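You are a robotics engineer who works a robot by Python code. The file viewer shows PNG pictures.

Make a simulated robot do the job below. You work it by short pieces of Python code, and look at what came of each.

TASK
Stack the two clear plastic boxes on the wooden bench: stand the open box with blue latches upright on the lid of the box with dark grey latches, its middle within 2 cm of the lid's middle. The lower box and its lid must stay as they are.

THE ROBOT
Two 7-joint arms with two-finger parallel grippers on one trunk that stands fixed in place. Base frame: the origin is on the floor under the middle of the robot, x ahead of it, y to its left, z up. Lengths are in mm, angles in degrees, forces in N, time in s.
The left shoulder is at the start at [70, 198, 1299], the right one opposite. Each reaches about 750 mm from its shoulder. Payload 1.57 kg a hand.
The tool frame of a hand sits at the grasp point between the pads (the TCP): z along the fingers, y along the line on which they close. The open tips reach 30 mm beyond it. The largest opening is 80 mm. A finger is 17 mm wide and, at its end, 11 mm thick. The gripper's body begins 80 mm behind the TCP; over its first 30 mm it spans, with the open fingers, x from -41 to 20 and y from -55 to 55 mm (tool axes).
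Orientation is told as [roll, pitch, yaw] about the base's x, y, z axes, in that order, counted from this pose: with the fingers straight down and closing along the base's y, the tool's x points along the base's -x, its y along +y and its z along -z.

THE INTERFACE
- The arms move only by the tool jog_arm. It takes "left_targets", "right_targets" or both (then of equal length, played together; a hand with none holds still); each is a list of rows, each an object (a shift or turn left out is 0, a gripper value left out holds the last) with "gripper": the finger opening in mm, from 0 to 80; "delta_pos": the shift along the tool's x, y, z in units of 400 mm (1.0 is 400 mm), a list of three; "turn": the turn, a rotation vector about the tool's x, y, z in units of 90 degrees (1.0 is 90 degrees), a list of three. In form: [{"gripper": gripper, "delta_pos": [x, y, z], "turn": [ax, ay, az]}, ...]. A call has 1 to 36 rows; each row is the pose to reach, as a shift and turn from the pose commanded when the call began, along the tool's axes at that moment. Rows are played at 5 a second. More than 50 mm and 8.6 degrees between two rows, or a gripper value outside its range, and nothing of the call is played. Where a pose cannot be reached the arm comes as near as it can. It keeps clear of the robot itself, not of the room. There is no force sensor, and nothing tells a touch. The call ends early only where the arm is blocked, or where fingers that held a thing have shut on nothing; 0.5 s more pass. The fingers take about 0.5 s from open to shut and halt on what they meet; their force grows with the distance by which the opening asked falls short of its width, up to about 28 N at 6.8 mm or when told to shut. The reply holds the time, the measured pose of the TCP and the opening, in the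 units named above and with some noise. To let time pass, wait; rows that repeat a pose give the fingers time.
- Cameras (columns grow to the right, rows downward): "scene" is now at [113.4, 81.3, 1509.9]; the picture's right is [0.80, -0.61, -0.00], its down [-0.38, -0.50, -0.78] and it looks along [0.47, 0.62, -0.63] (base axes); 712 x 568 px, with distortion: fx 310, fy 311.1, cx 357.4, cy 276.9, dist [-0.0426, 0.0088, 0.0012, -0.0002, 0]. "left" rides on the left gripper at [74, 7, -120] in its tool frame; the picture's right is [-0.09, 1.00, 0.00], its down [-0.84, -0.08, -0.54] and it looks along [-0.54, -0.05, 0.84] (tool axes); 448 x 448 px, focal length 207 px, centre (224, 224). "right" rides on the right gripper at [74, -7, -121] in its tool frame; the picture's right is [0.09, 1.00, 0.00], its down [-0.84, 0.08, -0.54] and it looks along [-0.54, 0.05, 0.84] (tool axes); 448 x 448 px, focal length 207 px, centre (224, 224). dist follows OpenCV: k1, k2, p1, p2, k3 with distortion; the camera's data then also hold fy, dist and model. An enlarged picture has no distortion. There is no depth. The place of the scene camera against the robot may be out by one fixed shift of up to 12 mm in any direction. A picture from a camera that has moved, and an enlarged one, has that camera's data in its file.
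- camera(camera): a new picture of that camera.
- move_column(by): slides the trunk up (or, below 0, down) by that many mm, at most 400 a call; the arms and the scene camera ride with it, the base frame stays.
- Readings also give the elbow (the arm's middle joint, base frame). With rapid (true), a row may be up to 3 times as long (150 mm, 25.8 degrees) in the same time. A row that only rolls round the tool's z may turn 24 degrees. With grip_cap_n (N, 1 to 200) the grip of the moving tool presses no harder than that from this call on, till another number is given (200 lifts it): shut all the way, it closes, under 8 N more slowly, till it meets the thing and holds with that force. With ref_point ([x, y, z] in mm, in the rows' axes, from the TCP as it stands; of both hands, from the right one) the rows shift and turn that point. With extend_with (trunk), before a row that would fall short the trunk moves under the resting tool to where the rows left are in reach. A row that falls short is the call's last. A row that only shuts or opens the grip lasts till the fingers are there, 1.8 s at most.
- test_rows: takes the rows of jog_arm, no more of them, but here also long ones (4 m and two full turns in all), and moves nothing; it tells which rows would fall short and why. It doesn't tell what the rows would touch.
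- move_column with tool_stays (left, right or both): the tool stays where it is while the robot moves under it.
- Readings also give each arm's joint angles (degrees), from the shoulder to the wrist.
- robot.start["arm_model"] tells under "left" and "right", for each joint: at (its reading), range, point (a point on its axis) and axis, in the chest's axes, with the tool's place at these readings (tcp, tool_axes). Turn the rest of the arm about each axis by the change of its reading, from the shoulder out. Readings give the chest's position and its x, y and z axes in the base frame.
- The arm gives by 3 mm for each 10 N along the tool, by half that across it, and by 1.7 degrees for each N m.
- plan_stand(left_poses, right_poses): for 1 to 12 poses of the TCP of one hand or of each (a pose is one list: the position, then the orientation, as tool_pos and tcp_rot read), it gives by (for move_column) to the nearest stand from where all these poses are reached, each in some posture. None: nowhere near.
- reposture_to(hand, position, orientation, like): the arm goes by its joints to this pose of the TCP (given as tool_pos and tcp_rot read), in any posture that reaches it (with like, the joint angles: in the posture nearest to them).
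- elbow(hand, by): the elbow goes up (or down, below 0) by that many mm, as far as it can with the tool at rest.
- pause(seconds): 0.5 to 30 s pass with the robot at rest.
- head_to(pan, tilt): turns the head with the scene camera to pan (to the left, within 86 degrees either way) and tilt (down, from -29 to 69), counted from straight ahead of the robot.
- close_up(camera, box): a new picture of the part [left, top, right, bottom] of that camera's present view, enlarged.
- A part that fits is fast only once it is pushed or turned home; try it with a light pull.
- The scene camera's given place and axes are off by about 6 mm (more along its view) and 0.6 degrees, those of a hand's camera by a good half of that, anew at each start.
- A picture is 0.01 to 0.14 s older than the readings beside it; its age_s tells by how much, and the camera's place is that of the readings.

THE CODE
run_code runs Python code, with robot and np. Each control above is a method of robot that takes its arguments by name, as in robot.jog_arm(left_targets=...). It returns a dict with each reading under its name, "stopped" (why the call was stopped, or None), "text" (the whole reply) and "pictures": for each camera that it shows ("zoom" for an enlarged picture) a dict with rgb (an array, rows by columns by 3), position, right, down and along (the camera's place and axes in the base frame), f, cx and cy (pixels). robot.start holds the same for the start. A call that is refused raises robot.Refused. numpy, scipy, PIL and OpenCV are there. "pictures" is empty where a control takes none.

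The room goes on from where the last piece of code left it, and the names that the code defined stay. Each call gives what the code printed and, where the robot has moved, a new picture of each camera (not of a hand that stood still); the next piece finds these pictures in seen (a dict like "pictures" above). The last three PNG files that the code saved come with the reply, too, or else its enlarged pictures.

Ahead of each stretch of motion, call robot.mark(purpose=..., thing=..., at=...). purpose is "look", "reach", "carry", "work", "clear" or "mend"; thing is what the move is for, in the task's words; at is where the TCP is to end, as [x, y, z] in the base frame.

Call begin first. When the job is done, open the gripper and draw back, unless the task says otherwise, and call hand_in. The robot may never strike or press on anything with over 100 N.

Request:
begin()

```text
The code runs in /workdir/runs/start0.
clock: 0.0
left_tool_pos: [178.6, 519.5, 1343.9]
left_tcp_rot: [0.1, 0.1, 0.1]
left_opening: 79.9
left_joint angles: [134.3, 3.6, 62.4, 98.4, 41.8, 100.9, 61.9]
left_elbow: [238.1, 234.7, 1479.6]
right_tool_pos: [325.8, 60.3, 1288.9]
right_tcp_rot: [-0.1, 0.1, 0.1]
right_opening: 80.0
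right_joint angles: [120.6, 12.7, -76.3, 103.6, 124.4, -100.8, 97.9]
right_elbow: [283.7, -227.2, 1433.0]
trunk travel left (down, up): [-872.0, 68.0]
chest position: [3.6, 1.8, 1298.7]
chest axes: [[1.0, 0.0, -0.0019], [0.0, 1.0, -0.0013], [0.0019, 0.0013, 1.0]]
head pan, tilt: [52.7, 38.7]
at 0 s; pictures: scene, right, left
```

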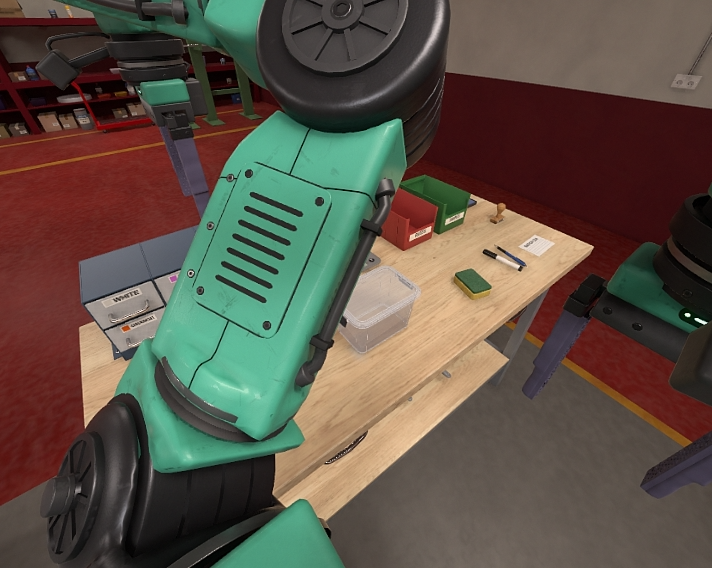

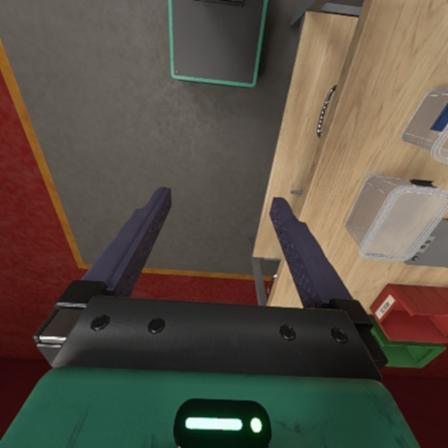

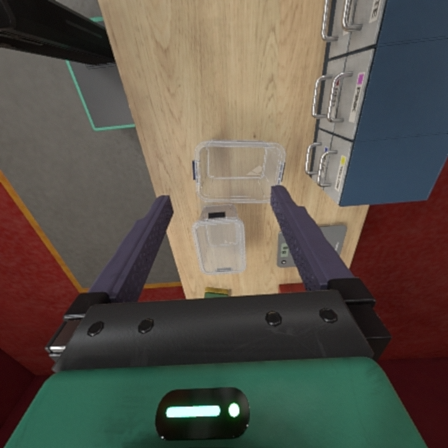

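```python
from PIL import Image
import cv2, json
s=robot.start
print(s.keys())
for k,p in s['pictures'].items():
    print(k,{a:(b if a!='rgb' else b.shape) for a,b in p.items()})
print(s['arm_model'])
z1=robot.close_up(camera='left',box=[170,120,310,260])
z2=robot.close_up(camera='left',box=[170,185,270,285])
z3=robot.close_up(camera='right',box=[288,80,448,280])
print(z1['text'])
for i,z in enumerate([z1,z2,z3]):
    p=z['pictures']['zoom']; print({a:(b if a!='rgb' else b.shape) for a,b in p.items()})
    Image.fromarray(p['rgb']).save(f'z{i}.png')
```

```text
dict_keys(['stopped', 'text', 'clock', 'left_tool_pos', 'left_tcp_rot', 'left_opening', 'left_joint angles', 'left_elbow', 'right_tool_pos', 'right_tcp_rot', 'right_opening', 'right_joint angles', 'right_elbow', 'trunk travel left (down, up)', 'chest position', 'chest axes', 'head pan, tilt', 'pictures', 'arm_model'])
scene {'position': array([ 113.4,   81.3, 1509.9]), 'right': array([ 7.955e-01, -6.059e-01, -7.000e-04]), 'down': array([-0.3805, -0.4986, -0.7789]), 'along': array([ 0.4716,  0.6199, -0.6272]), 'f': 310.0, 'cx': 357.4, 'cy': 276.9, 'fy': 311.1, 'dist': array([-0.0426,  0.0088,  0.0012, -0.0002,  0.    ]), 'model': 'radial', 'age_s': 0.023, 'rgb': (568, 712, 3)}
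right {'position': array([ 252.7,   53.3, 1409.3]), 'right': array([-0.0913,  0.9959, -0.0013]), 'down': array([0.8379, 0.0776, 0.5404]), 'along': array([ 0.5382,  0.0482, -0.8414]), 'f': 206.6, 'cx': 224.0, 'cy': 224.0, 'age_s': 0.043, 'rgb': (448, 448, 3)}
left {'position': array([ 104.3,  525.7, 1464.8]), 'right': array([ 0.0913,  0.9959, -0.0015]), 'down': array([ 0.8375, -0.0759,  0.5411]), 'along': array([ 0.5388, -0.0507, -0.8409]), 'f': 206.6, 'cx': 224.0, 'cy': 224.0, 'age_s': 0.047, 'rgb': (448, 448, 3)}
{'left': {'at': [134.32, 3.57, 62.37, 98.38, 41.82, 100.86, 61.85], 'range': [[-66.0, 170.0], [-23.0, 147.0], [-147.0, 147.0], [2.0, 144.0], [-164.0, 164.0], [-115.0, 115.0], [-172.0, 172.0]], 'point': [[67.5, 131.9, 0.6], [67.5, 196.7, 0.7], [120.9, 201.3, 53.1], [235.5, 236.6, 183.4], [211.3, 320.8, 221.0], [171.9, 515.8, 257.8], [172.1, 515.9, 202.8]], 'axis': [[0.0, -1.0, -0.0013], [-0.7, -0.0009, 0.7142], [-0.7128, -0.0613, -0.6987], [-0.5996, -0.4636, 0.6524], [0.4639, -0.8655, -0.1888], [-0.8817, -0.4718, -0.0032], [-0.0027, -0.0018, 1.0]], 'slides': [False, False, False, False, False, False, False], 'tcp': [172.5, 516.1, 47.8], 'tool_axes': [[-1.0, -0.0001, -0.0027], [-0.0001, 1.0, 0.0018], [0.0027, 0.0018, -1.0]]}, 'right': {'at': [120.57, 12.74, -76.3, 103.61, 124.39, -100.79, 97.92], 'range': [[-66.0, 170.0], [-23.0, 147.0], [-147.0, 147.0], [2.0, 144.0], [-164.0, 164.0], [-115.0, 115.0], [-172.0, 172.0]], 'point': [[67.5, -135.2, 0.3], [67.5, -200.0, 0.2], [130.4, -216.6, 37.5], [278.9, -229.0, 133.2], [289.6, -140.0, 165.8], [320.1, 56.5, 202.6], [320.3, 56.6, 147.6]], 'axis': [[0.0, -1.0, -0.0013], [0.5102, 0.0011, -0.8601], [0.8389, -0.2212, 0.4973], [-0.5406, -0.232, 0.8086], [-0.1357, 0.9727, 0.1884], [0.9905, 0.1376, 0.0032], [0.003, 0.0016, -1.0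]], 'slides': [False, False, False, False, False, False, False], 'tcp': [320.7, 56.9, -7.4], 'tool_axes': [[-1.0, 0.0002, -0.003], [0.0002, 1.0, 0.0016], [0.003, 0.0016, -1.0]]}}
3.20 times; it has an f, cx and cy of its own
{'position': array([ 104.3,  525.7, 1464.8]), 'right': array([ 0.0913,  0.9959, -0.0015]), 'down': array([ 0.8375, -0.0759,  0.5411]), 'along': array([ 0.5388, -0.0507, -0.8409]), 'f': 661.3, 'cx': 172.8, 'cy': 332.8, 'age_s': 0.047, 'rgb': (448, 448, 3)}
{'position': array([ 104.3,  525.7, 1464.8]), 'right': array([ 0.0913,  0.9959, -0.0015]), 'down': array([ 0.8375, -0.0759,  0.5411]), 'along': array([ 0.5388, -0.0507, -0.8409]), 'f': 925.8, 'cx': 241.9, 'cy': 174.7, 'age_s': 0.047, 'rgb': (448, 448, 3)}
{'position': array([ 252.7,   53.3, 1409.3]), 'right': array([-0.0913,  0.9959, -0.0013]), 'down': array([0.8379, 0.0776, 0.5404]), 'along': array([ 0.5382,  0.0482, -0.8414]), 'f': 462.9, 'cx': -53.8, 'cy': 322.6, 'age_s': 0.043, 'rgb': (448, 448, 3)}
at 0 s; pictures: z0.png, z1.png, z2.png
```

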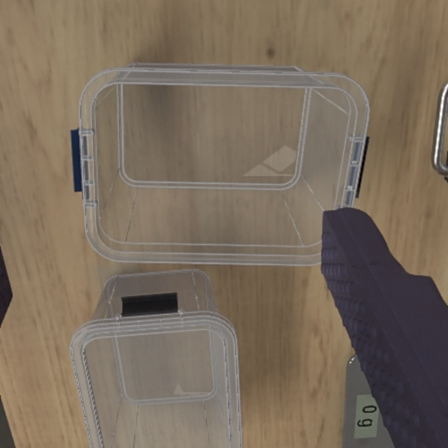

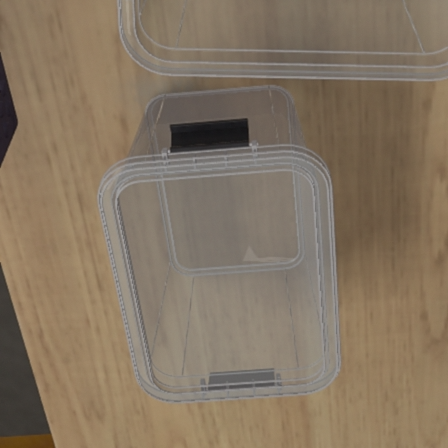

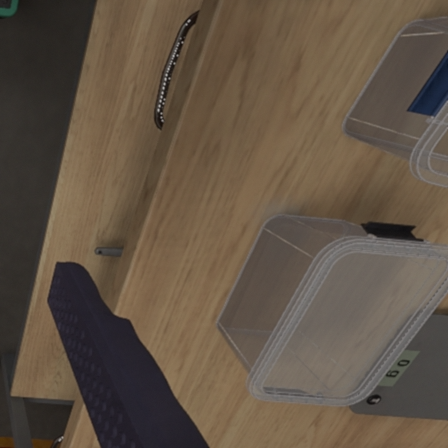

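```python
def zoom(cam,box,name,scale=2):
    p=robot.close_up(camera=cam,box=box)['pictures']['zoom']
    im=Image.fromarray(p['rgb']); im=im.resize((im.width*scale,im.height*scale),Image.BICUBIC); im.save(name)
    p=dict(p); p['rgb']=np.array(im)
    p['f']*=scale; p['cx']=(p['cx'])*scale; p['cy']=(p['cy'])*scale
    if 'fy' in p: p['fy']*=scale
    print(name,{a:(b if a!='rgb' else b.shape) for a,b in p.items()})
    return p
A=zoom('scene',[320,250,440,370],'a.png')
B=zoom('right',[338,160,448,270],'b.png')
C=zoom('left',[180,195,265,280],'c.png')
```

```text
a.png {'position': array([ 113.4,   81.3, 1509.9]), 'right': array([ 7.955e-01, -6.059e-01, -7.000e-04]), 'down': array([-0.3805, -0.4986, -0.7789]), 'along': array([ 0.4716,  0.6199, -0.6272]), 'f': 2943.0, 'cx': 495.6, 'cy': 255.6, 'age_s': 0.023, 'rgb': (1142, 1424, 3)}
b.png {'position': array([ 252.7,   53.3, 1409.3]), 'right': array([-0.0913,  0.9959, -0.0013]), 'down': array([0.8379, 0.0776, 0.5404]), 'along': array([ 0.5382,  0.0482, -0.8414]), 'f': 1683.2, 'cx': -928.6, 'cy': 521.4, 'age_s': 0.043, 'rgb': (896, 896, 3)}
c.png {'position': array([ 104.3,  525.7, 1464.8]), 'right': array([ 0.0913,  0.9959, -0.0015]), 'down': array([ 0.8375, -0.0759,  0.5411]), 'along': array([ 0.5388, -0.0507, -0.8409]), 'f': 2178.4, 'cx': 463.8, 'cy': 305.6, 'age_s': 0.047, 'rgb': (896, 896, 3)}
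at 0 s; pictures: a.png, b.png, c.png
```

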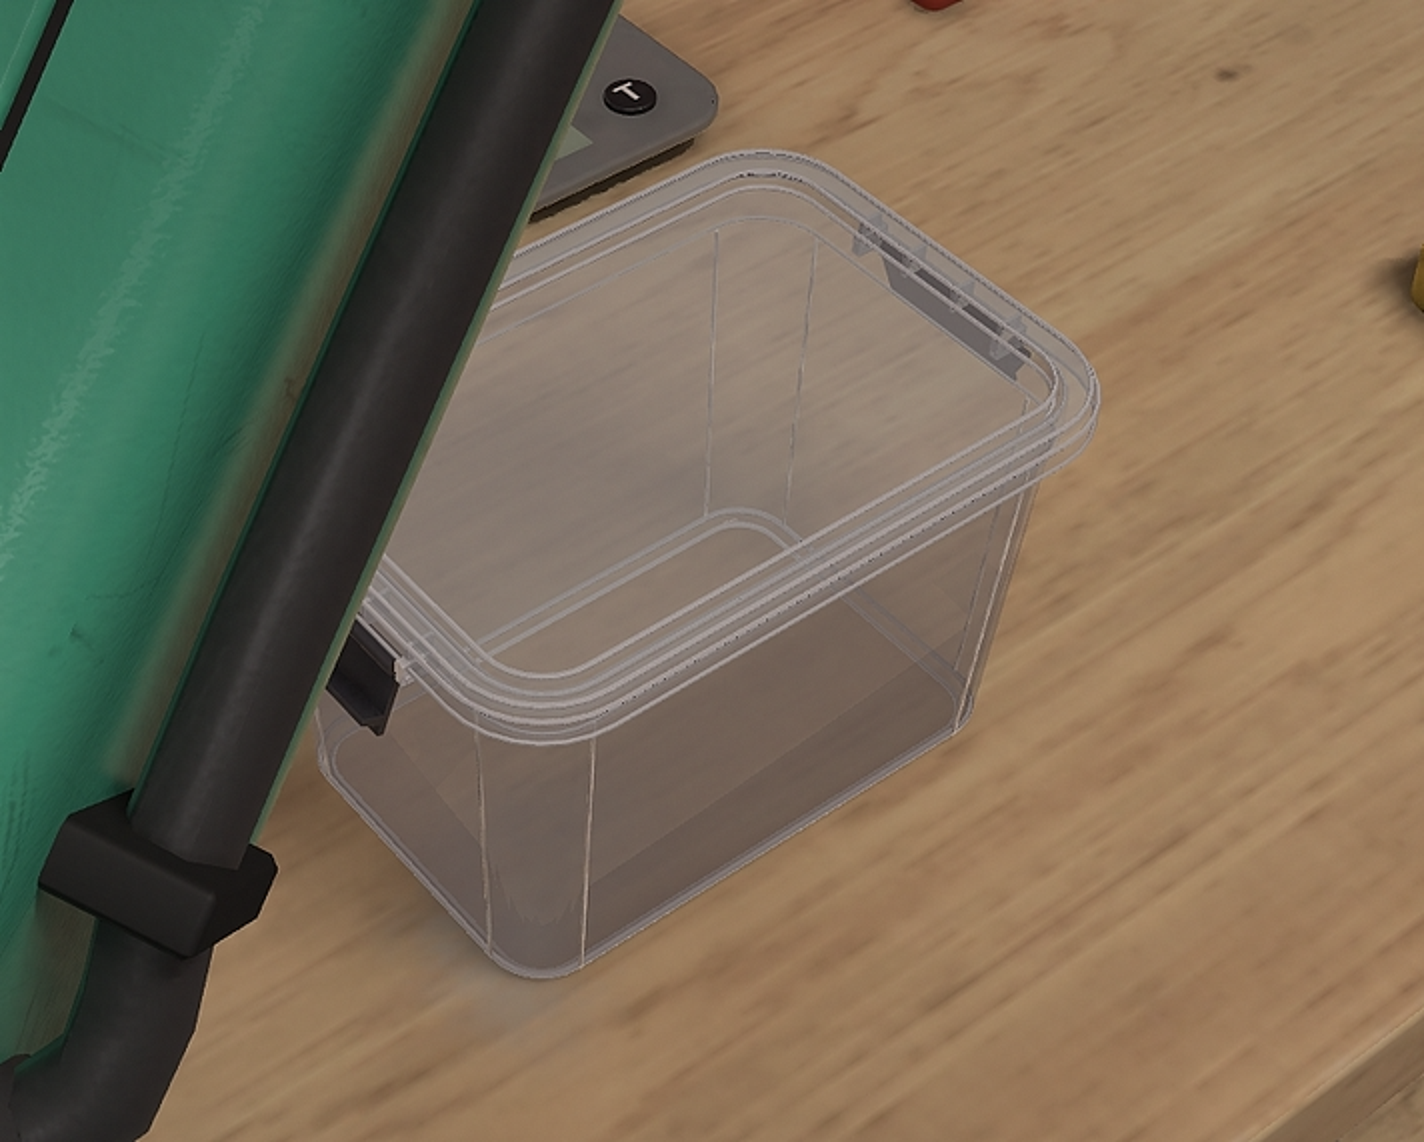

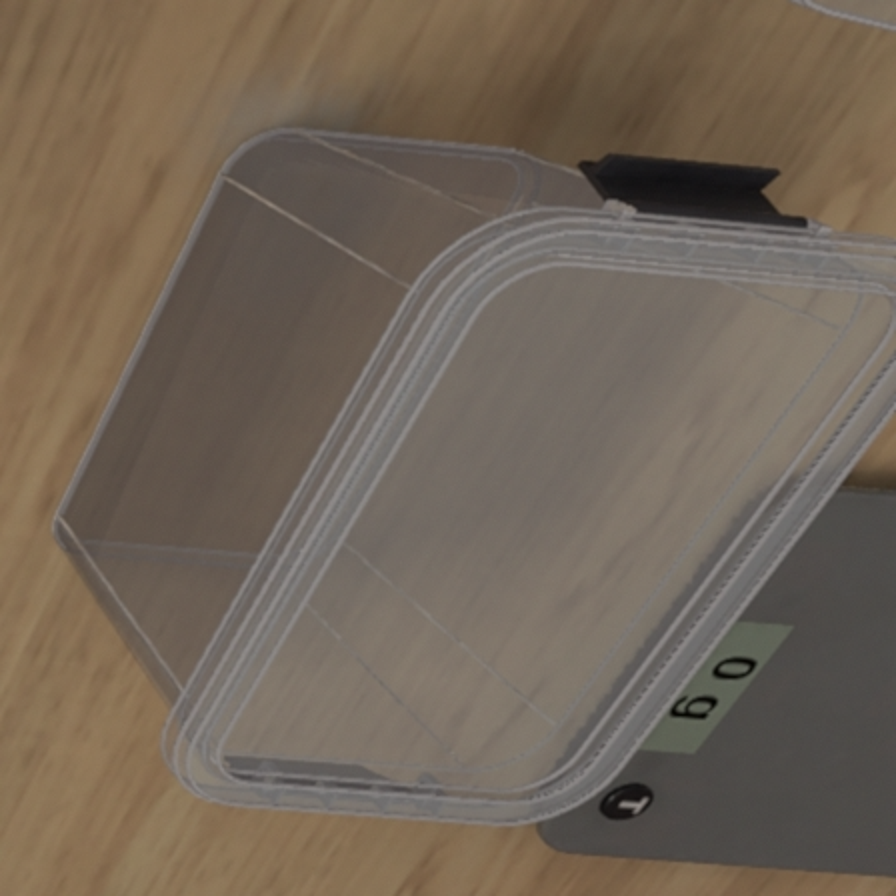

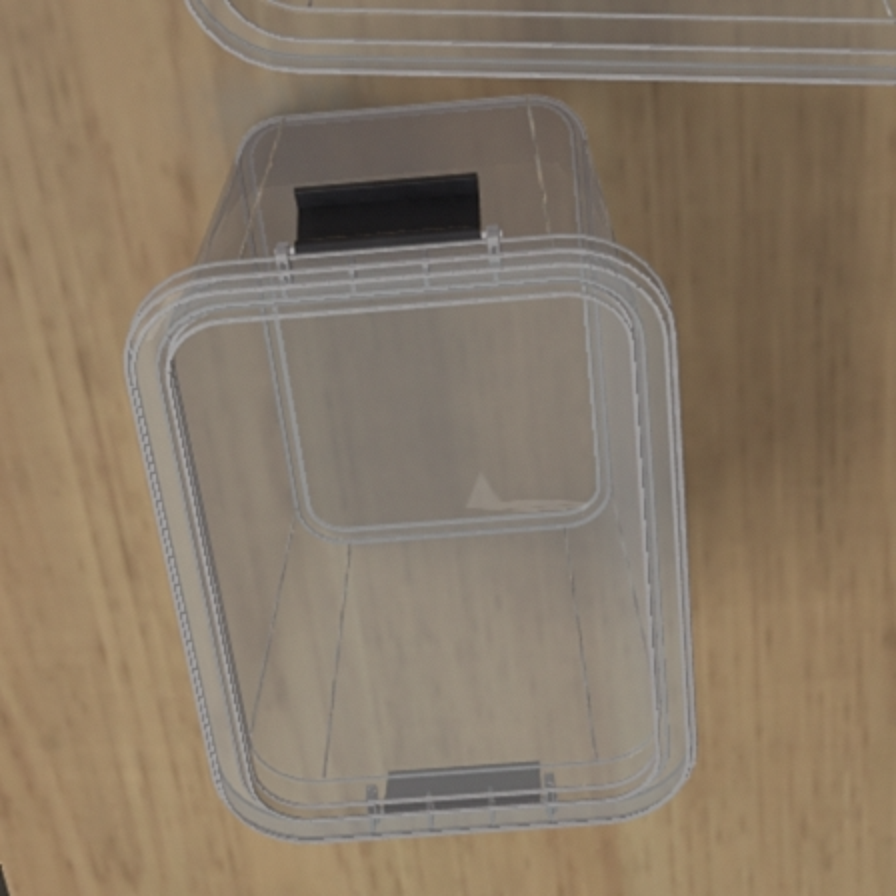

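```python
def ray(p,u,v):
    d=np.array(p['along'])+np.array(p['right'])*(u-p['cx'])/p['f']+np.array(p['down'])*(v-p['cy'])/p.get('fy',p['f'])
    return np.array(p['position'],float),d/np.linalg.norm(d)
def tri(obs):
    M=np.zeros((3,3));b=np.zeros(3);rs=[]
    for p,u,v in obs:
        o,d=ray(p,u,v);P=np.eye(3)-np.outer(d,d);M+=P;b+=P@o;rs.append((o,P))
    x=np.linalg.solve(M,b)
    return x.round(1),[round(float(np.linalg.norm(P@(x-o))),1) for o,P in rs]
def onz(p,u,v,z):
    o,d=ray(p,u,v);return (o+d*(z-o[2])/d[2]).round(1)
def proj(p,X):
    d=np.array(X,float)-p['position'];z=d@p['along']
    return np.stack([p['cx']+p['f']*(d@p['right'])/z,p['cy']+p.get('fy',p['f'])*(d@p['down'])/z],-1)
print(tri([(A,583,967),(B,223,177)]))
print(tri([(A,490,952),(B,305,134),(C,281,120)]))
print(tri([(A,957,730),(B,60,517),(C,295,520)]))
print(tri([(A,630,96),(B,627,802)]))
print(tri([(A,383,735),(B,581,163),(C,296,188)]))
print(tri([(A,402,667),(B,618,208),(C,283,250)]))
print(tri([(B,820,228),(C,494,233)]))
print(tri([(A,707,515),(C,611,495)]),tri([(A,787,528),(C,567,530)]))
D=zoom('left',[185,125,295,235],'d.png')
E=zoom('right',[368,85,448,165],'e.png')
F=zoom('left',[150,40,400,290],'f.png')
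```

```text
(array([422.5, 450.4, 881.6]), [1.8, 1.8])
(array([393.3, 447.2, 912.1]), [4.0, 3.7, 2.6])
(array([538. , 431. , 910.4]), [3.7, 2.9, 1.3])
(array([658.2, 721.1, 901.3]), [4.1, 4.1])
(array([371.6, 460.1, 992.8]), [5.2, 4.1, 3.3])
(array([ 376.5,  457.6, 1013.4]), [6.2, 4.8, 2.9])
(array([ 377.6,  507.8, 1009.8]), [1.8, 1.8])
(array([531.9, 532.7, 918.5]), [2.0, 2.0]) (array([549.3, 517.9, 913.7]), [2.6, 2.6])
d.png {'position': array([ 104.3,  525.7, 1464.8]), 'right': array([ 0.0913,  0.9959, -0.0015]), 'down': array([ 0.8375, -0.0759,  0.5411]), 'along': array([ 0.5388, -0.0507, -0.8409]), 'f': 1683.2, 'cx': 317.6, 'cy': 806.4, 'age_s': 0.047, 'rgb': (896, 896, 3)}
e.png {'position': array([ 252.7,   53.3, 1409.3]), 'right': array([-0.0913,  0.9959, -0.0013]), 'down': array([0.8379, 0.0776, 0.5404]), 'along': array([ 0.5382,  0.0482, -0.8414]), 'f': 2314.4, 'cx': -1612.8, 'cy': 1556.8, 'age_s': 0.043, 'rgb': (896, 896, 3)}
f.png {'position': array([ 104.3,  525.7, 1464.8]), 'right': array([ 0.0913,  0.9959, -0.0015]), 'down': array([ 0.8375, -0.0759,  0.5411]), 'along': array([ 0.5388, -0.0507, -0.8409]), 'f': 740.6, 'cx': 265.2, 'cy': 659.4, 'age_s': 0.047, 'rgb': (896, 896, 3)}
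at 0 s; pictures: d.png, e.png, f.png
```

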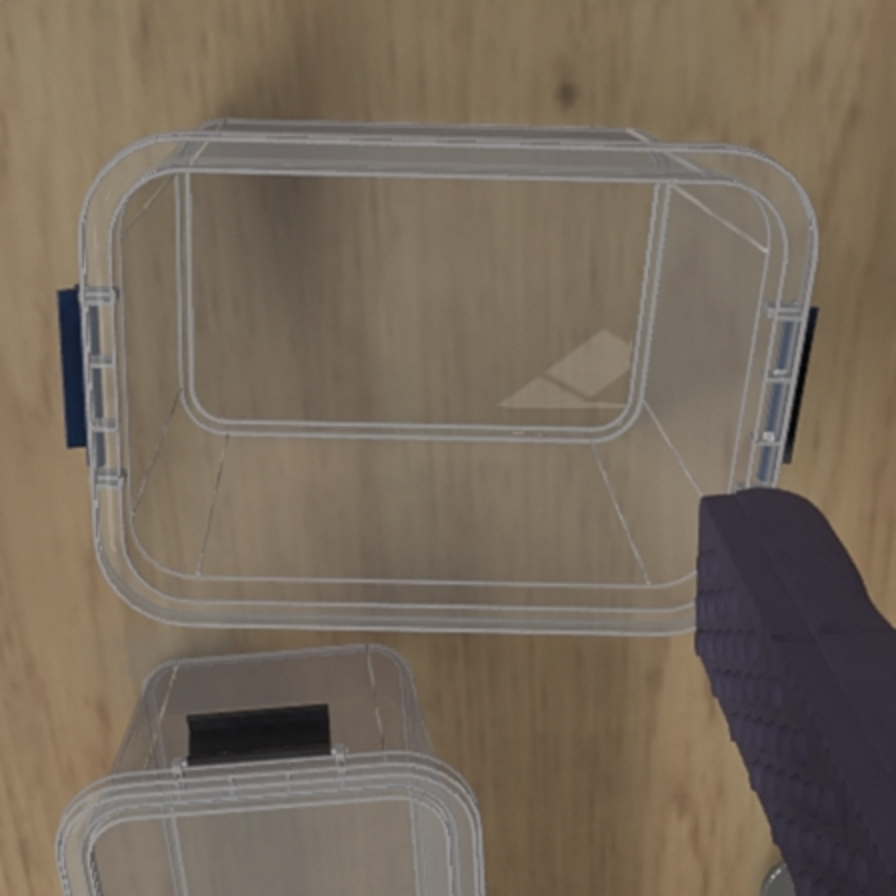

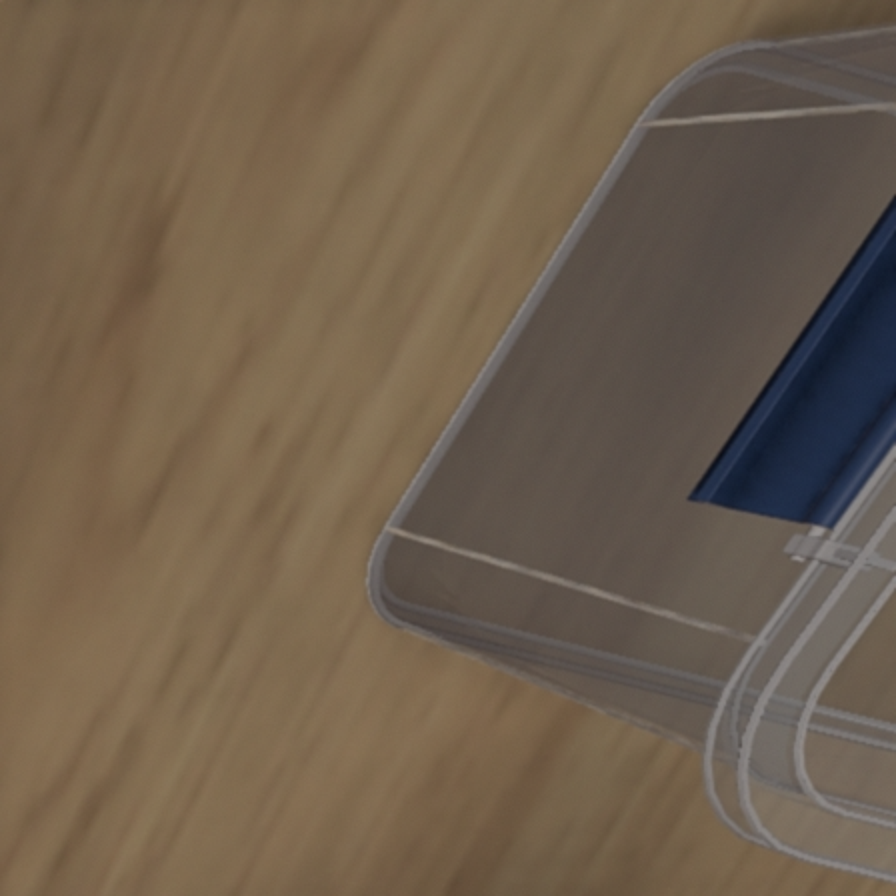

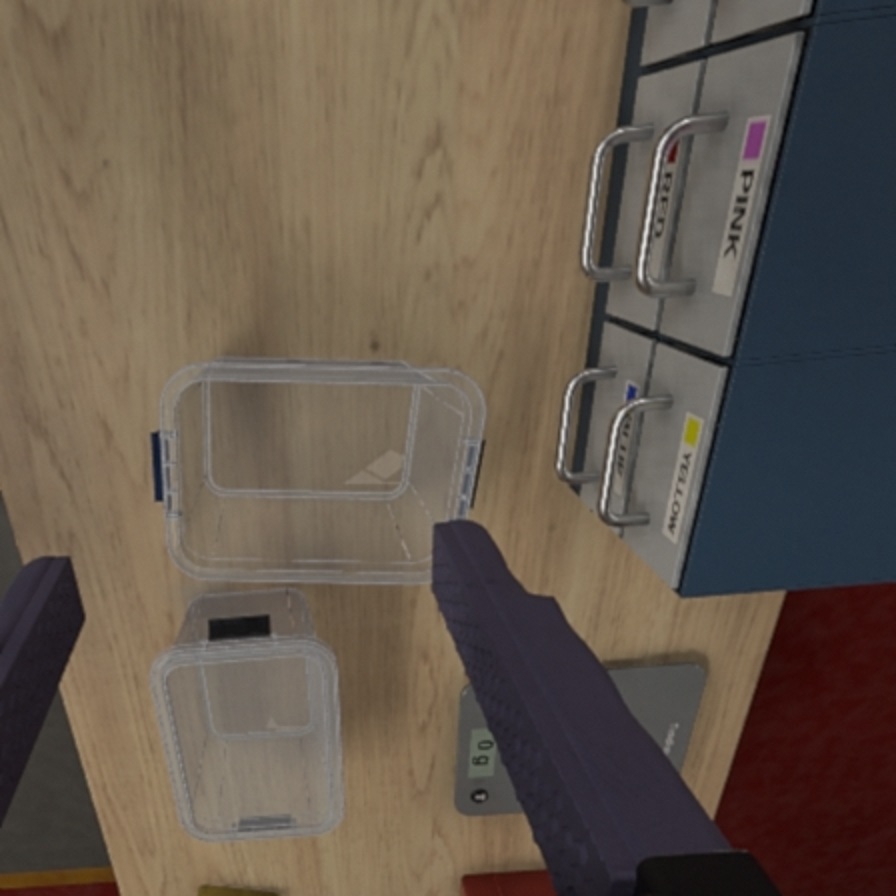

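```python
from scipy.optimize import least_squares
from scipy.spatial.transform import Rotation as Rot
print(tri([(D,67,447),(E,689,500)]), tri([(D,181,390),(E,386,529)]), tri([(D,178,170),(E,640,125)]), tri([(D,90,480),(E,790,546)]))
for z in (905,912):
    print('bottom open',z,[onz(D,*q,z) for q in [(181,390),(228,435),(594,442),(645,402),(222,120),(630,128),(668,182),(177,172)]])
    print('bottom lid',z,[onz(C,*q,z) for q in [(281,118),(528,97),(295,520),(350,544),(567,531),(611,495),(240,160),(585,140)]])
for z in (1015,1025):
    print('rim open',z,[onz(D,*q,z) for q in [(200,133),(700,144),(82,240),(95,520),(817,250),(777,480),(200,626),(660,635)]])
    print('inner open',z,[onz(D,*q,z) for q in [(200,170),(700,181),(113,240),(124,520),(787,250),(750,480),(200,602),(660,610)]])
    print('rim lid',z+5,[onz(C,*q,z+5) for q in [(220,285),(580,258),(128,380),(217,780),(676,350),(695,750),(320,842),(620,822)]])
G=zoom('left',[188,135,238,185],'g.png')
H=zoom('left',[190,165,240,215],'h.png')
I=zoom('right',[408,125,448,165],'i.png')
```

```text
(array([276.3, 435.8, 993.3]), [1.2, 1.2]) (array([292.3, 461. , 903.5]), [1.2, 1.2]) (array([221.4, 469.9, 902.7]), [1.7, 1.7]) (array([ 281. ,  443.3, 1007.6]), [0.6, 0.6])
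bottom open 905 [array([290.5, 460.9, 905. ]), array([307.8, 475. , 905. ]), array([321.9, 601.2, 905. ]), array([309.1, 618.6, 905. ]), array([205.6, 485.5, 905. ]), array([219.6, 612.8, 905. ]), array([237.1, 625. , 905. ]), array([219.8, 469.3, 905. ])]
bottom lid 905 [array([393.9, 445.1, 905. ]), array([393.6, 516.9, 905. ]), array([540.9, 429.5, 905. ]), array([552.4, 446.2, 905. ]), array([553.4, 517.6, 905. ]), array([539.9, 532.7, 905. ]), array([406.5, 431.3, 905. ]), array([409. , 532.4, 905. ])]
bottom open 912 [array([288.2, 461.8, 912. ]), array([305.3, 475.6, 912. ]), array([319.2, 600.3, 912. ]), array([306.6, 617.5, 912. ]), array([204.3, 486. , 912. ]), array([218.2, 611.7, 912. ]), array([235.4, 623.7, 912. ]), array([218.3, 470. , 912. ])]
bottom lid 912 [array([390.2, 446.1, 912. ]), array([389.9, 517. , 912. ]), array([535.4, 430.7, 912. ]), array([546.8, 447.2, 912. ]), array([547.8, 517.7, 912. ]), array([534.4, 532.7, 912. ]), array([402.8, 432.4, 912. ]), array([405.2, 532.3, 912. ])]
rim open 1015 [array([ 188.3,  487.4, 1015. ]), array([ 202.4,  613.4, 1015. ]), array([ 211.7,  453.3, 1015. ]), array([ 289.6,  444. , 1015. ]), array([ 231.7,  644.7, 1015. ]), array([ 295.1,  637.8, 1015. ]), array([ 325.8,  469.6, 1015. ]), array([ 341.2,  605.8, 1015. ])]
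inner open 1015 [array([ 197.1,  486.3, 1015. ]), array([ 211.5,  613.6, 1015. ]), array([ 212.4,  461.4, 1015. ]), array([ 290.3,  452.2, 1015. ]), array([ 231. ,  636.9, 1015. ]), array([ 294.4,  630.2, 1015. ]), array([ 318. ,  470.6, 1015. ]), array([ 332.9,  605.7, 1015. ])]
rim lid 1020 [array([ 378.1,  440.8, 1020. ]), array([ 378.3,  527.8, 1020. ]), array([ 403.6,  413.8, 1020. ]), array([ 541.7,  414.9, 1020. ]), array([ 407. ,  549.7, 1020. ]), array([ 542.2,  549.8, 1020. ]), array([ 568.9,  440.8, 1020. ]), array([ 568.5,  527.4, 1020. ])]
rim open 1025 [array([ 186.4,  488.3, 1025. ]), array([ 200.2,  611.4, 1025. ]), array([ 209.3,  454.9, 1025. ]), array([ 285.5,  445.8, 1025. ]), array([ 228.9,  642. , 1025. ]), array([ 290.8,  635.3, 1025. ]), array([ 320.9,  470.8, 1025. ]), array([ 335.9,  604. , 1025. ])]
inner open 1025 [array([ 195.1,  487.2, 1025. ]), array([ 209.1,  611.7, 1025. ]), array([ 210. ,  462.8, 1025. ]), array([ 286.2,  453.9, 1025. ]), array([ 228.2,  634.4, 1025. ]), array([ 290.1,  627.9, 1025. ]), array([ 313.3,  471.8, 1025. ]), array([ 327.8,  603.9, 1025. ])]
rim lid 1030 [array([ 371.9,  442.7, 1030. ]), array([ 372.2,  527.8, 1030. ]), array([ 396.9,  416.3, 1030. ]), array([ 531.9,  417.4, 1030. ]), array([ 400.1,  549.1, 1030. ]), array([ 532.4,  549.2, 1030. ]), array([ 558.4,  442.7, 1030. ]), array([ 558.1,  527.4, 1030. ])]
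g.png {'position': array([ 104.3,  525.7, 1464.8]), 'right': array([ 0.0913,  0.9959, -0.0015]), 'down': array([ 0.8375, -0.0759,  0.5411]), 'along': array([ 0.5388, -0.0507, -0.8409]), 'f': 3703.2, 'cx': 645.2, 'cy': 1594.8, 'age_s': 0.047, 'rgb': (896, 896, 3)}
h.png {'position': array([ 104.3,  525.7, 1464.8]), 'right': array([ 0.0913,  0.9959, -0.0015]), 'down': array([ 0.8375, -0.0759,  0.5411]), 'along': array([ 0.5388, -0.0507, -0.8409]), 'f': 3703.2, 'cx': 609.2, 'cy': 1057.2, 'age_s': 0.047, 'rgb': (896, 896, 3)}
i.png {'position': array([ 252.7,   53.3, 1409.3]), 'right': array([-0.0913,  0.9959, -0.0013]), 'down': array([0.8379, 0.0776, 0.5404]), 'along': array([ 0.5382,  0.0482, -0.8414]), 'f': 4629.0, 'cx': -4121.6, 'cy': 2217.6, 'age_s': 0.043, 'rgb': (896, 896, 3)}
at 0 s; pictures: g.png, h.png, i.png
```

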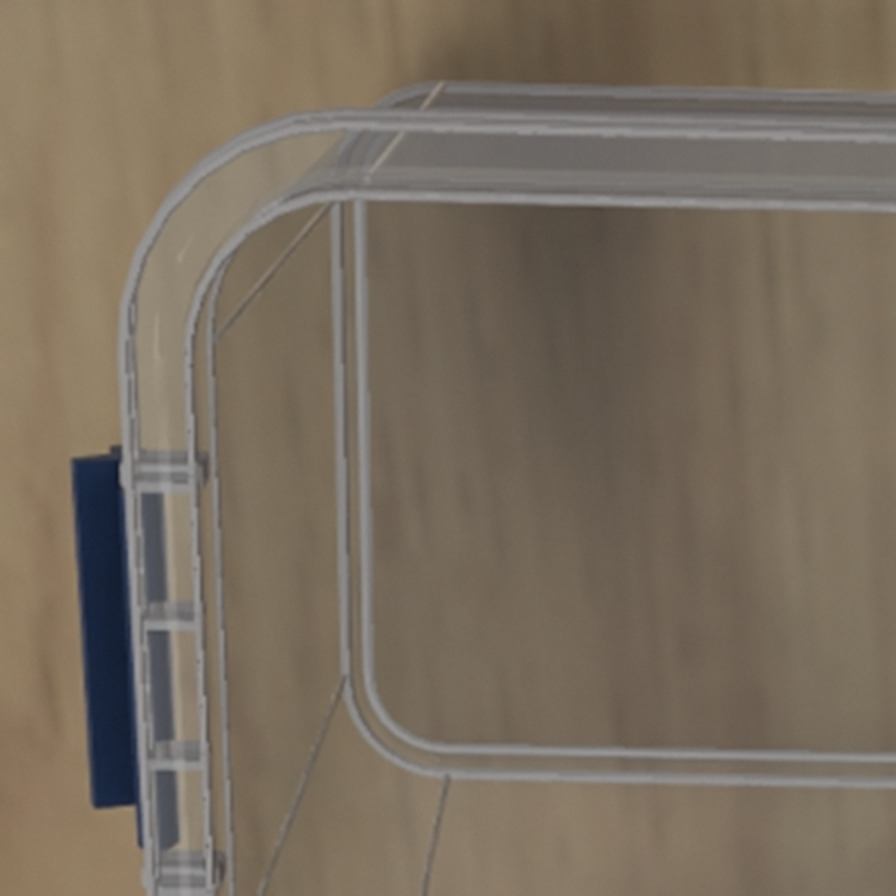

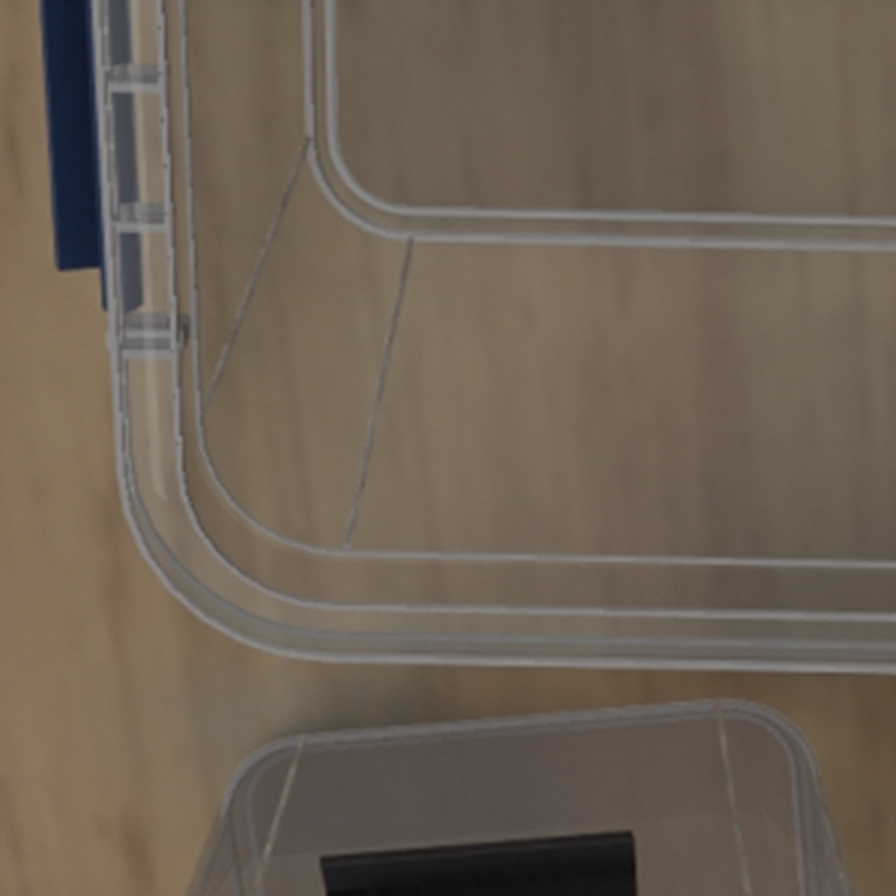

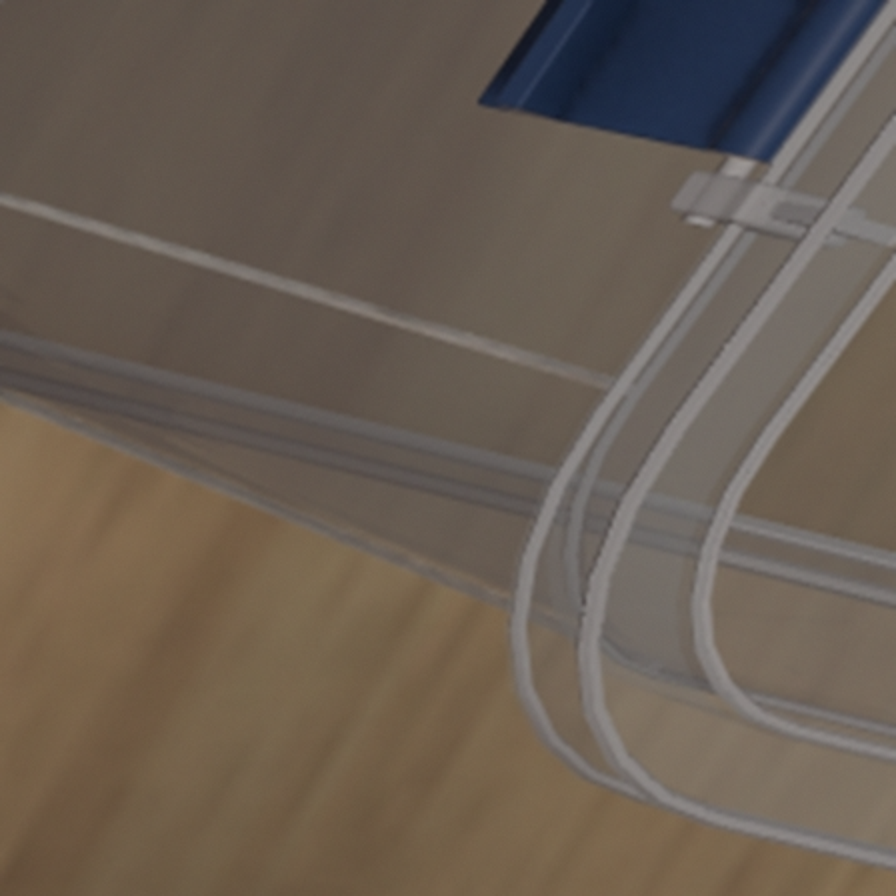

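```python
from scipy.spatial.transform import Slerp
R0=np.diag([-1.,1,-1])
def Rm(rpy): return Rot.from_euler('xyz',rpy,degrees=True).as_matrix()@R0
def rpy(R): return Rot.from_matrix(R@R0.T).as_euler('xyz',degrees=True)
def rows_from(p0,Rc,poses):
    out=[]
    for p,R,g in poses:
        r={'delta_pos':(Rc.T@(np.array(p)-p0)/400).tolist(),'turn':(Rot.from_matrix(Rc.T@R).as_rotvec(degrees=True)/90).tolist()}
        if g is not None: r['gripper']=float(g)
        out.append(r)
    return out
def ease(n,a=0.25):
    t=np.linspace(0,1,1001); v=np.minimum(1,np.minimum(t,1-t)/a); s=np.cumsum(v); s=(s-s[0])/(s[-1]-s[0])
    return np.interp(np.arange(1,n+1)/n,t,s)
def slerp(Ra,Rb,s): return Ra@Rot.from_rotvec(Rot.from_matrix(Ra.T@Rb).as_rotvec()*s).as_matrix()
def steps(p0,Rc,poses):
    P=[p0]+[q[0] for q in poses];R=[Rc]+[q[1] for q in poses]
    return [(round(float(np.linalg.norm(np.array(P[i+1])-P[i])),1),round(float(np.degrees(Rot.from_matrix(R[i].T@R[i+1]).magnitude())),1)) for i in range(len(poses))]
pc=np.array(s['left_tool_pos'],float);Rc=Rm(s['left_tcp_rot'])
Rg=Rm([3,0,-96.3]);print(Rg)
Rp=Rm([3,0,0])
pg=np.array([200,551.5,1018.]);pre=pg-Rg[:,2]*75
test=[(pre,Rg,45),(pg,Rg,45),(pg+[0,0,160],Rg,45),([473,417,1175],Rp,45),([473,417,1130],Rp,45),([473,417,1230],Rp,45)]
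print(robot.test_rows(left_targets=rows_from(pc,Rc,test))['text'])
b=onz(F,572,487,902);print('cabinet corner',b,[onz(F,680,595,z) for z in (1040,1060,1080)], onz(F,605,500,1020))
```

```text
[[ 0.10973431  0.99259877  0.0520199 ]
 [ 0.99396096 -0.10958392 -0.00574305]
 [ 0.          0.05233596 -0.99862953]]
every row is in reach
cabinet corner [326.3 746.5 902. ] [array([ 351.5,  771.2, 1040. ]), array([ 339.8,  759.7, 1060. ]), array([ 328.2,  748.1, 1080. ])] [ 290.2  721.9 1020. ]
at 0 s; pictures: scene
```

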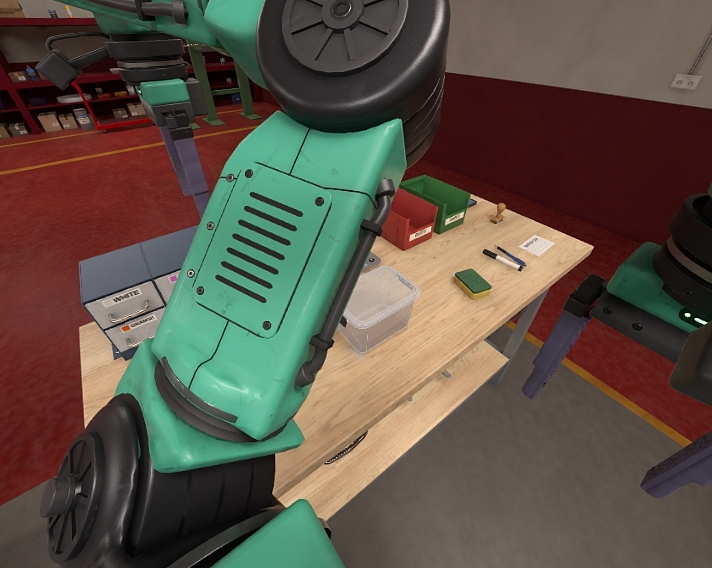

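```python
def go(poses,**kw):
    global pc,Rc,last
    last=robot.jog_arm(left_targets=rows_from(pc,Rc,poses),**kw)
    print(last['text'])
    if last['stopped'] is None: pc=np.array(poses[-1][0],float);Rc=poses[-1][1]
    else: pc=np.array(last['left_tool_pos'],float);Rc=Rm(last['left_tcp_rot'])
    print('cmd',pc.round(1),rpy(Rc).round(1))
    return last
poses=[(pc+(pre-pc)*u,slerp(Rc,Rg,u),80-32*u) for u in ease(15,0.2)]
print(steps(pc,Rc,poses))
robot.mark(purpose='reach',thing='open box with blue latches',at=pg.tolist())
r=go(poses)
L1=zoom('left',[0,0,448,448],'l1.png')
S1=zoom('scene',[170,230,440,440],'s1.png')
```

```text
[(3.6, 1.4), (10.6, 4.0), (17.7, 6.7), (21.1, 8.0), (21.1, 8.0), (21.1, 8.0), (21.1, 8.0), (21.1, 8.0), (21.1, 8.0), (21.1, 8.0), (21.1, 8.0), (21.1, 8.0), (17.6, 6.7), (10.5, 4.0), (3.5, 1.3)]
clock: 4.0
left_tool_pos: [193.2, 550.3, 1093.4]
left_tcp_rot: [3.0, 0.0, -96.1]
left_opening: 48.1
left_joint angles: [148.1, 21.3, 99.2, 115.7, 44.7, 47.5, -30.1]
left_elbow: [190.8, 313.2, 1487.1]
right_tool_pos: [326.0, 60.1, 1289.3]
right_tcp_rot: [-0.1, 0.2, 0.1]
right_opening: 80.0
right_joint angles: [120.6, 12.8, -76.3, 103.5, 124.5, -100.9, 97.8]
right_elbow: [283.7, -227.2, 1433.0]
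left joints allow a turn about the tool's z of: [160.0, -220.0]
trunk travel left (down, up): [-872.0, 68.0]
chest position: [3.5, 2.2, 1298.7]
chest axes: [[1.0, 0.0, -0.0018], [0.0, 1.0, -0.0016], [0.0018, 0.0016, 1.0]]
head pan, tilt: [52.7, 38.7]
cmd [ 196.1  551.9 1092.9] [  3.    0.  -96.3]
l1.png {'position': array([ 201.5,  623.1, 1213.7]), 'right': array([ 0.9788, -0.1979,  0.0527]), 'down': array([-0.1946, -0.8195,  0.5391]), 'along': array([-0.0635, -0.5379, -0.8406]), 'f': 413.2, 'cx': 448.0, 'cy': 448.0, 'age_s': 0.027, 'rgb': (896, 896, 3)}
s1.png {'position': array([ 113.3,   81.8, 1509.8]), 'right': array([ 7.955e-01, -6.059e-01, -5.000e-04]), 'down': array([-0.3804, -0.4988, -0.7787]), 'along': array([ 0.4716,  0.6197, -0.6274]), 'f': 1602.4, 'cx': 991.4, 'cy': 264.6, 'age_s': 0.036, 'rgb': (1142, 1424, 3)}
at 4 s; pictures: scene, left, l1.png, s1.png
```

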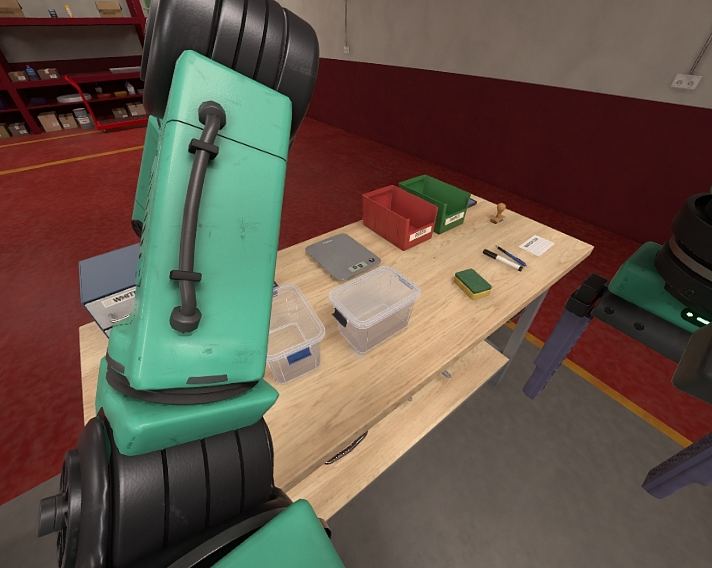

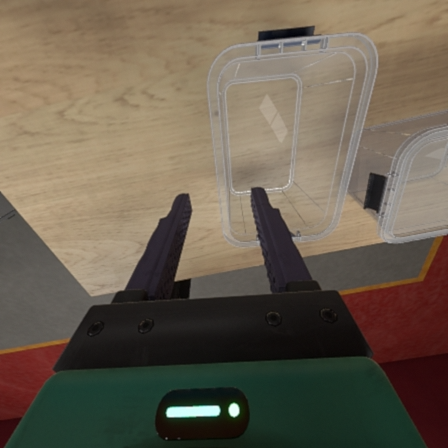

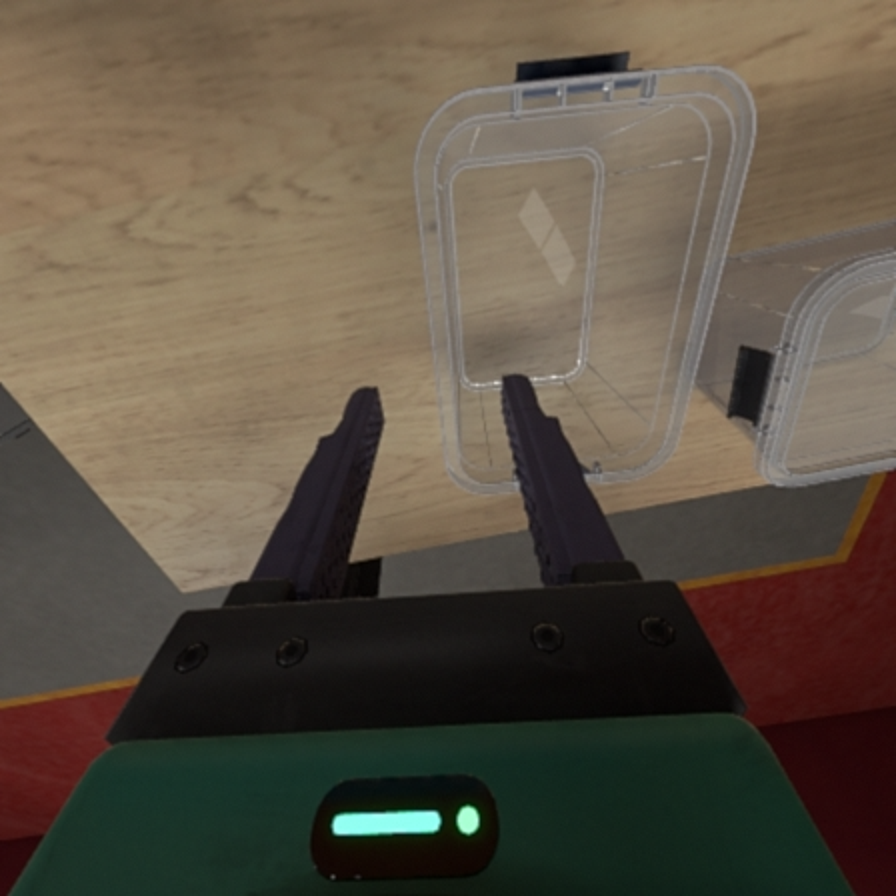

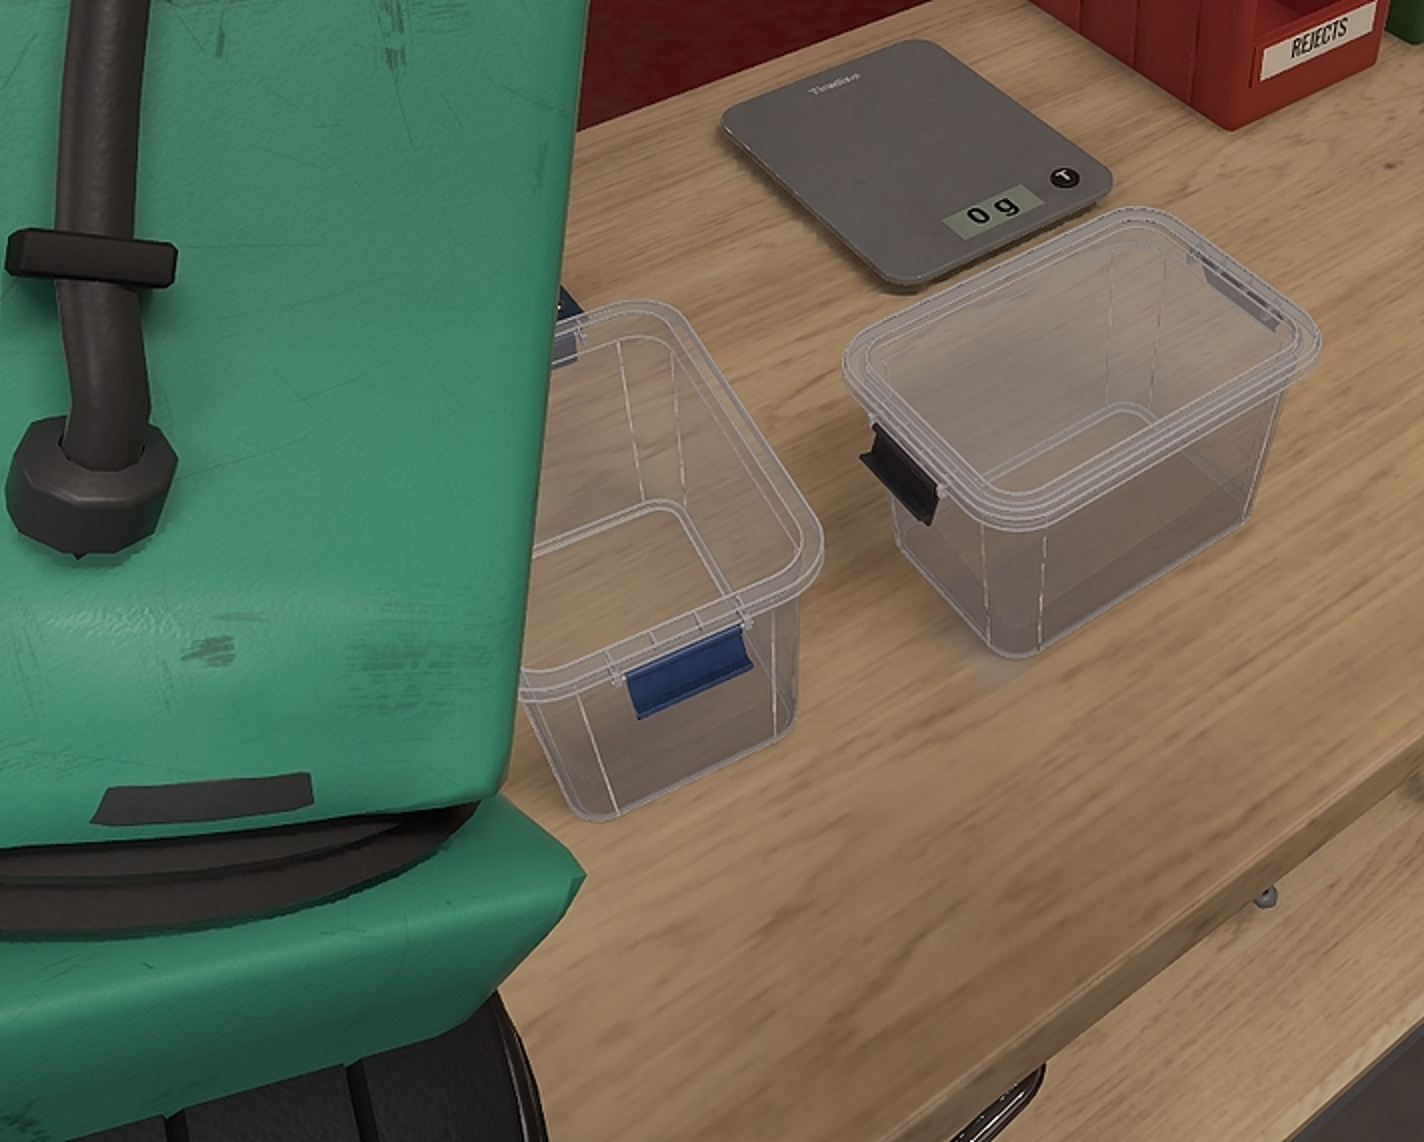

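```python
st1=last
J=zoom('left',[195,15,385,205],'j.png')
K=zoom('left',[210,130,350,270],'k.png')
M=zoom('left',[318,115,448,245],'m.png')
```

```text
j.png {'position': array([ 201.5,  623.1, 1213.7]), 'right': array([ 0.9788, -0.1979,  0.0527]), 'down': array([-0.1946, -0.8195,  0.5391]), 'along': array([-0.0635, -0.5379, -0.8406]), 'f': 974.6, 'cx': 136.8, 'cy': 985.6, 'age_s': 0.027, 'rgb': (896, 896, 3)}
k.png {'position': array([ 201.5,  623.1, 1213.7]), 'right': array([ 0.9788, -0.1979,  0.0527]), 'down': array([-0.1946, -0.8195,  0.5391]), 'along': array([-0.0635, -0.5379, -0.8406]), 'f': 1322.6, 'cx': 89.6, 'cy': 601.6, 'age_s': 0.027, 'rgb': (896, 896, 3)}
m.png {'position': array([ 201.5,  623.1, 1213.7]), 'right': array([ 0.9788, -0.1979,  0.0527]), 'down': array([-0.1946, -0.8195,  0.5391]), 'along': array([-0.0635, -0.5379, -0.8406]), 'f': 1424.2, 'cx': -647.8, 'cy': 751.2, 'age_s': 0.027, 'rgb': (896, 896, 3)}
at 4 s; pictures: j.png, k.png, m.png
```

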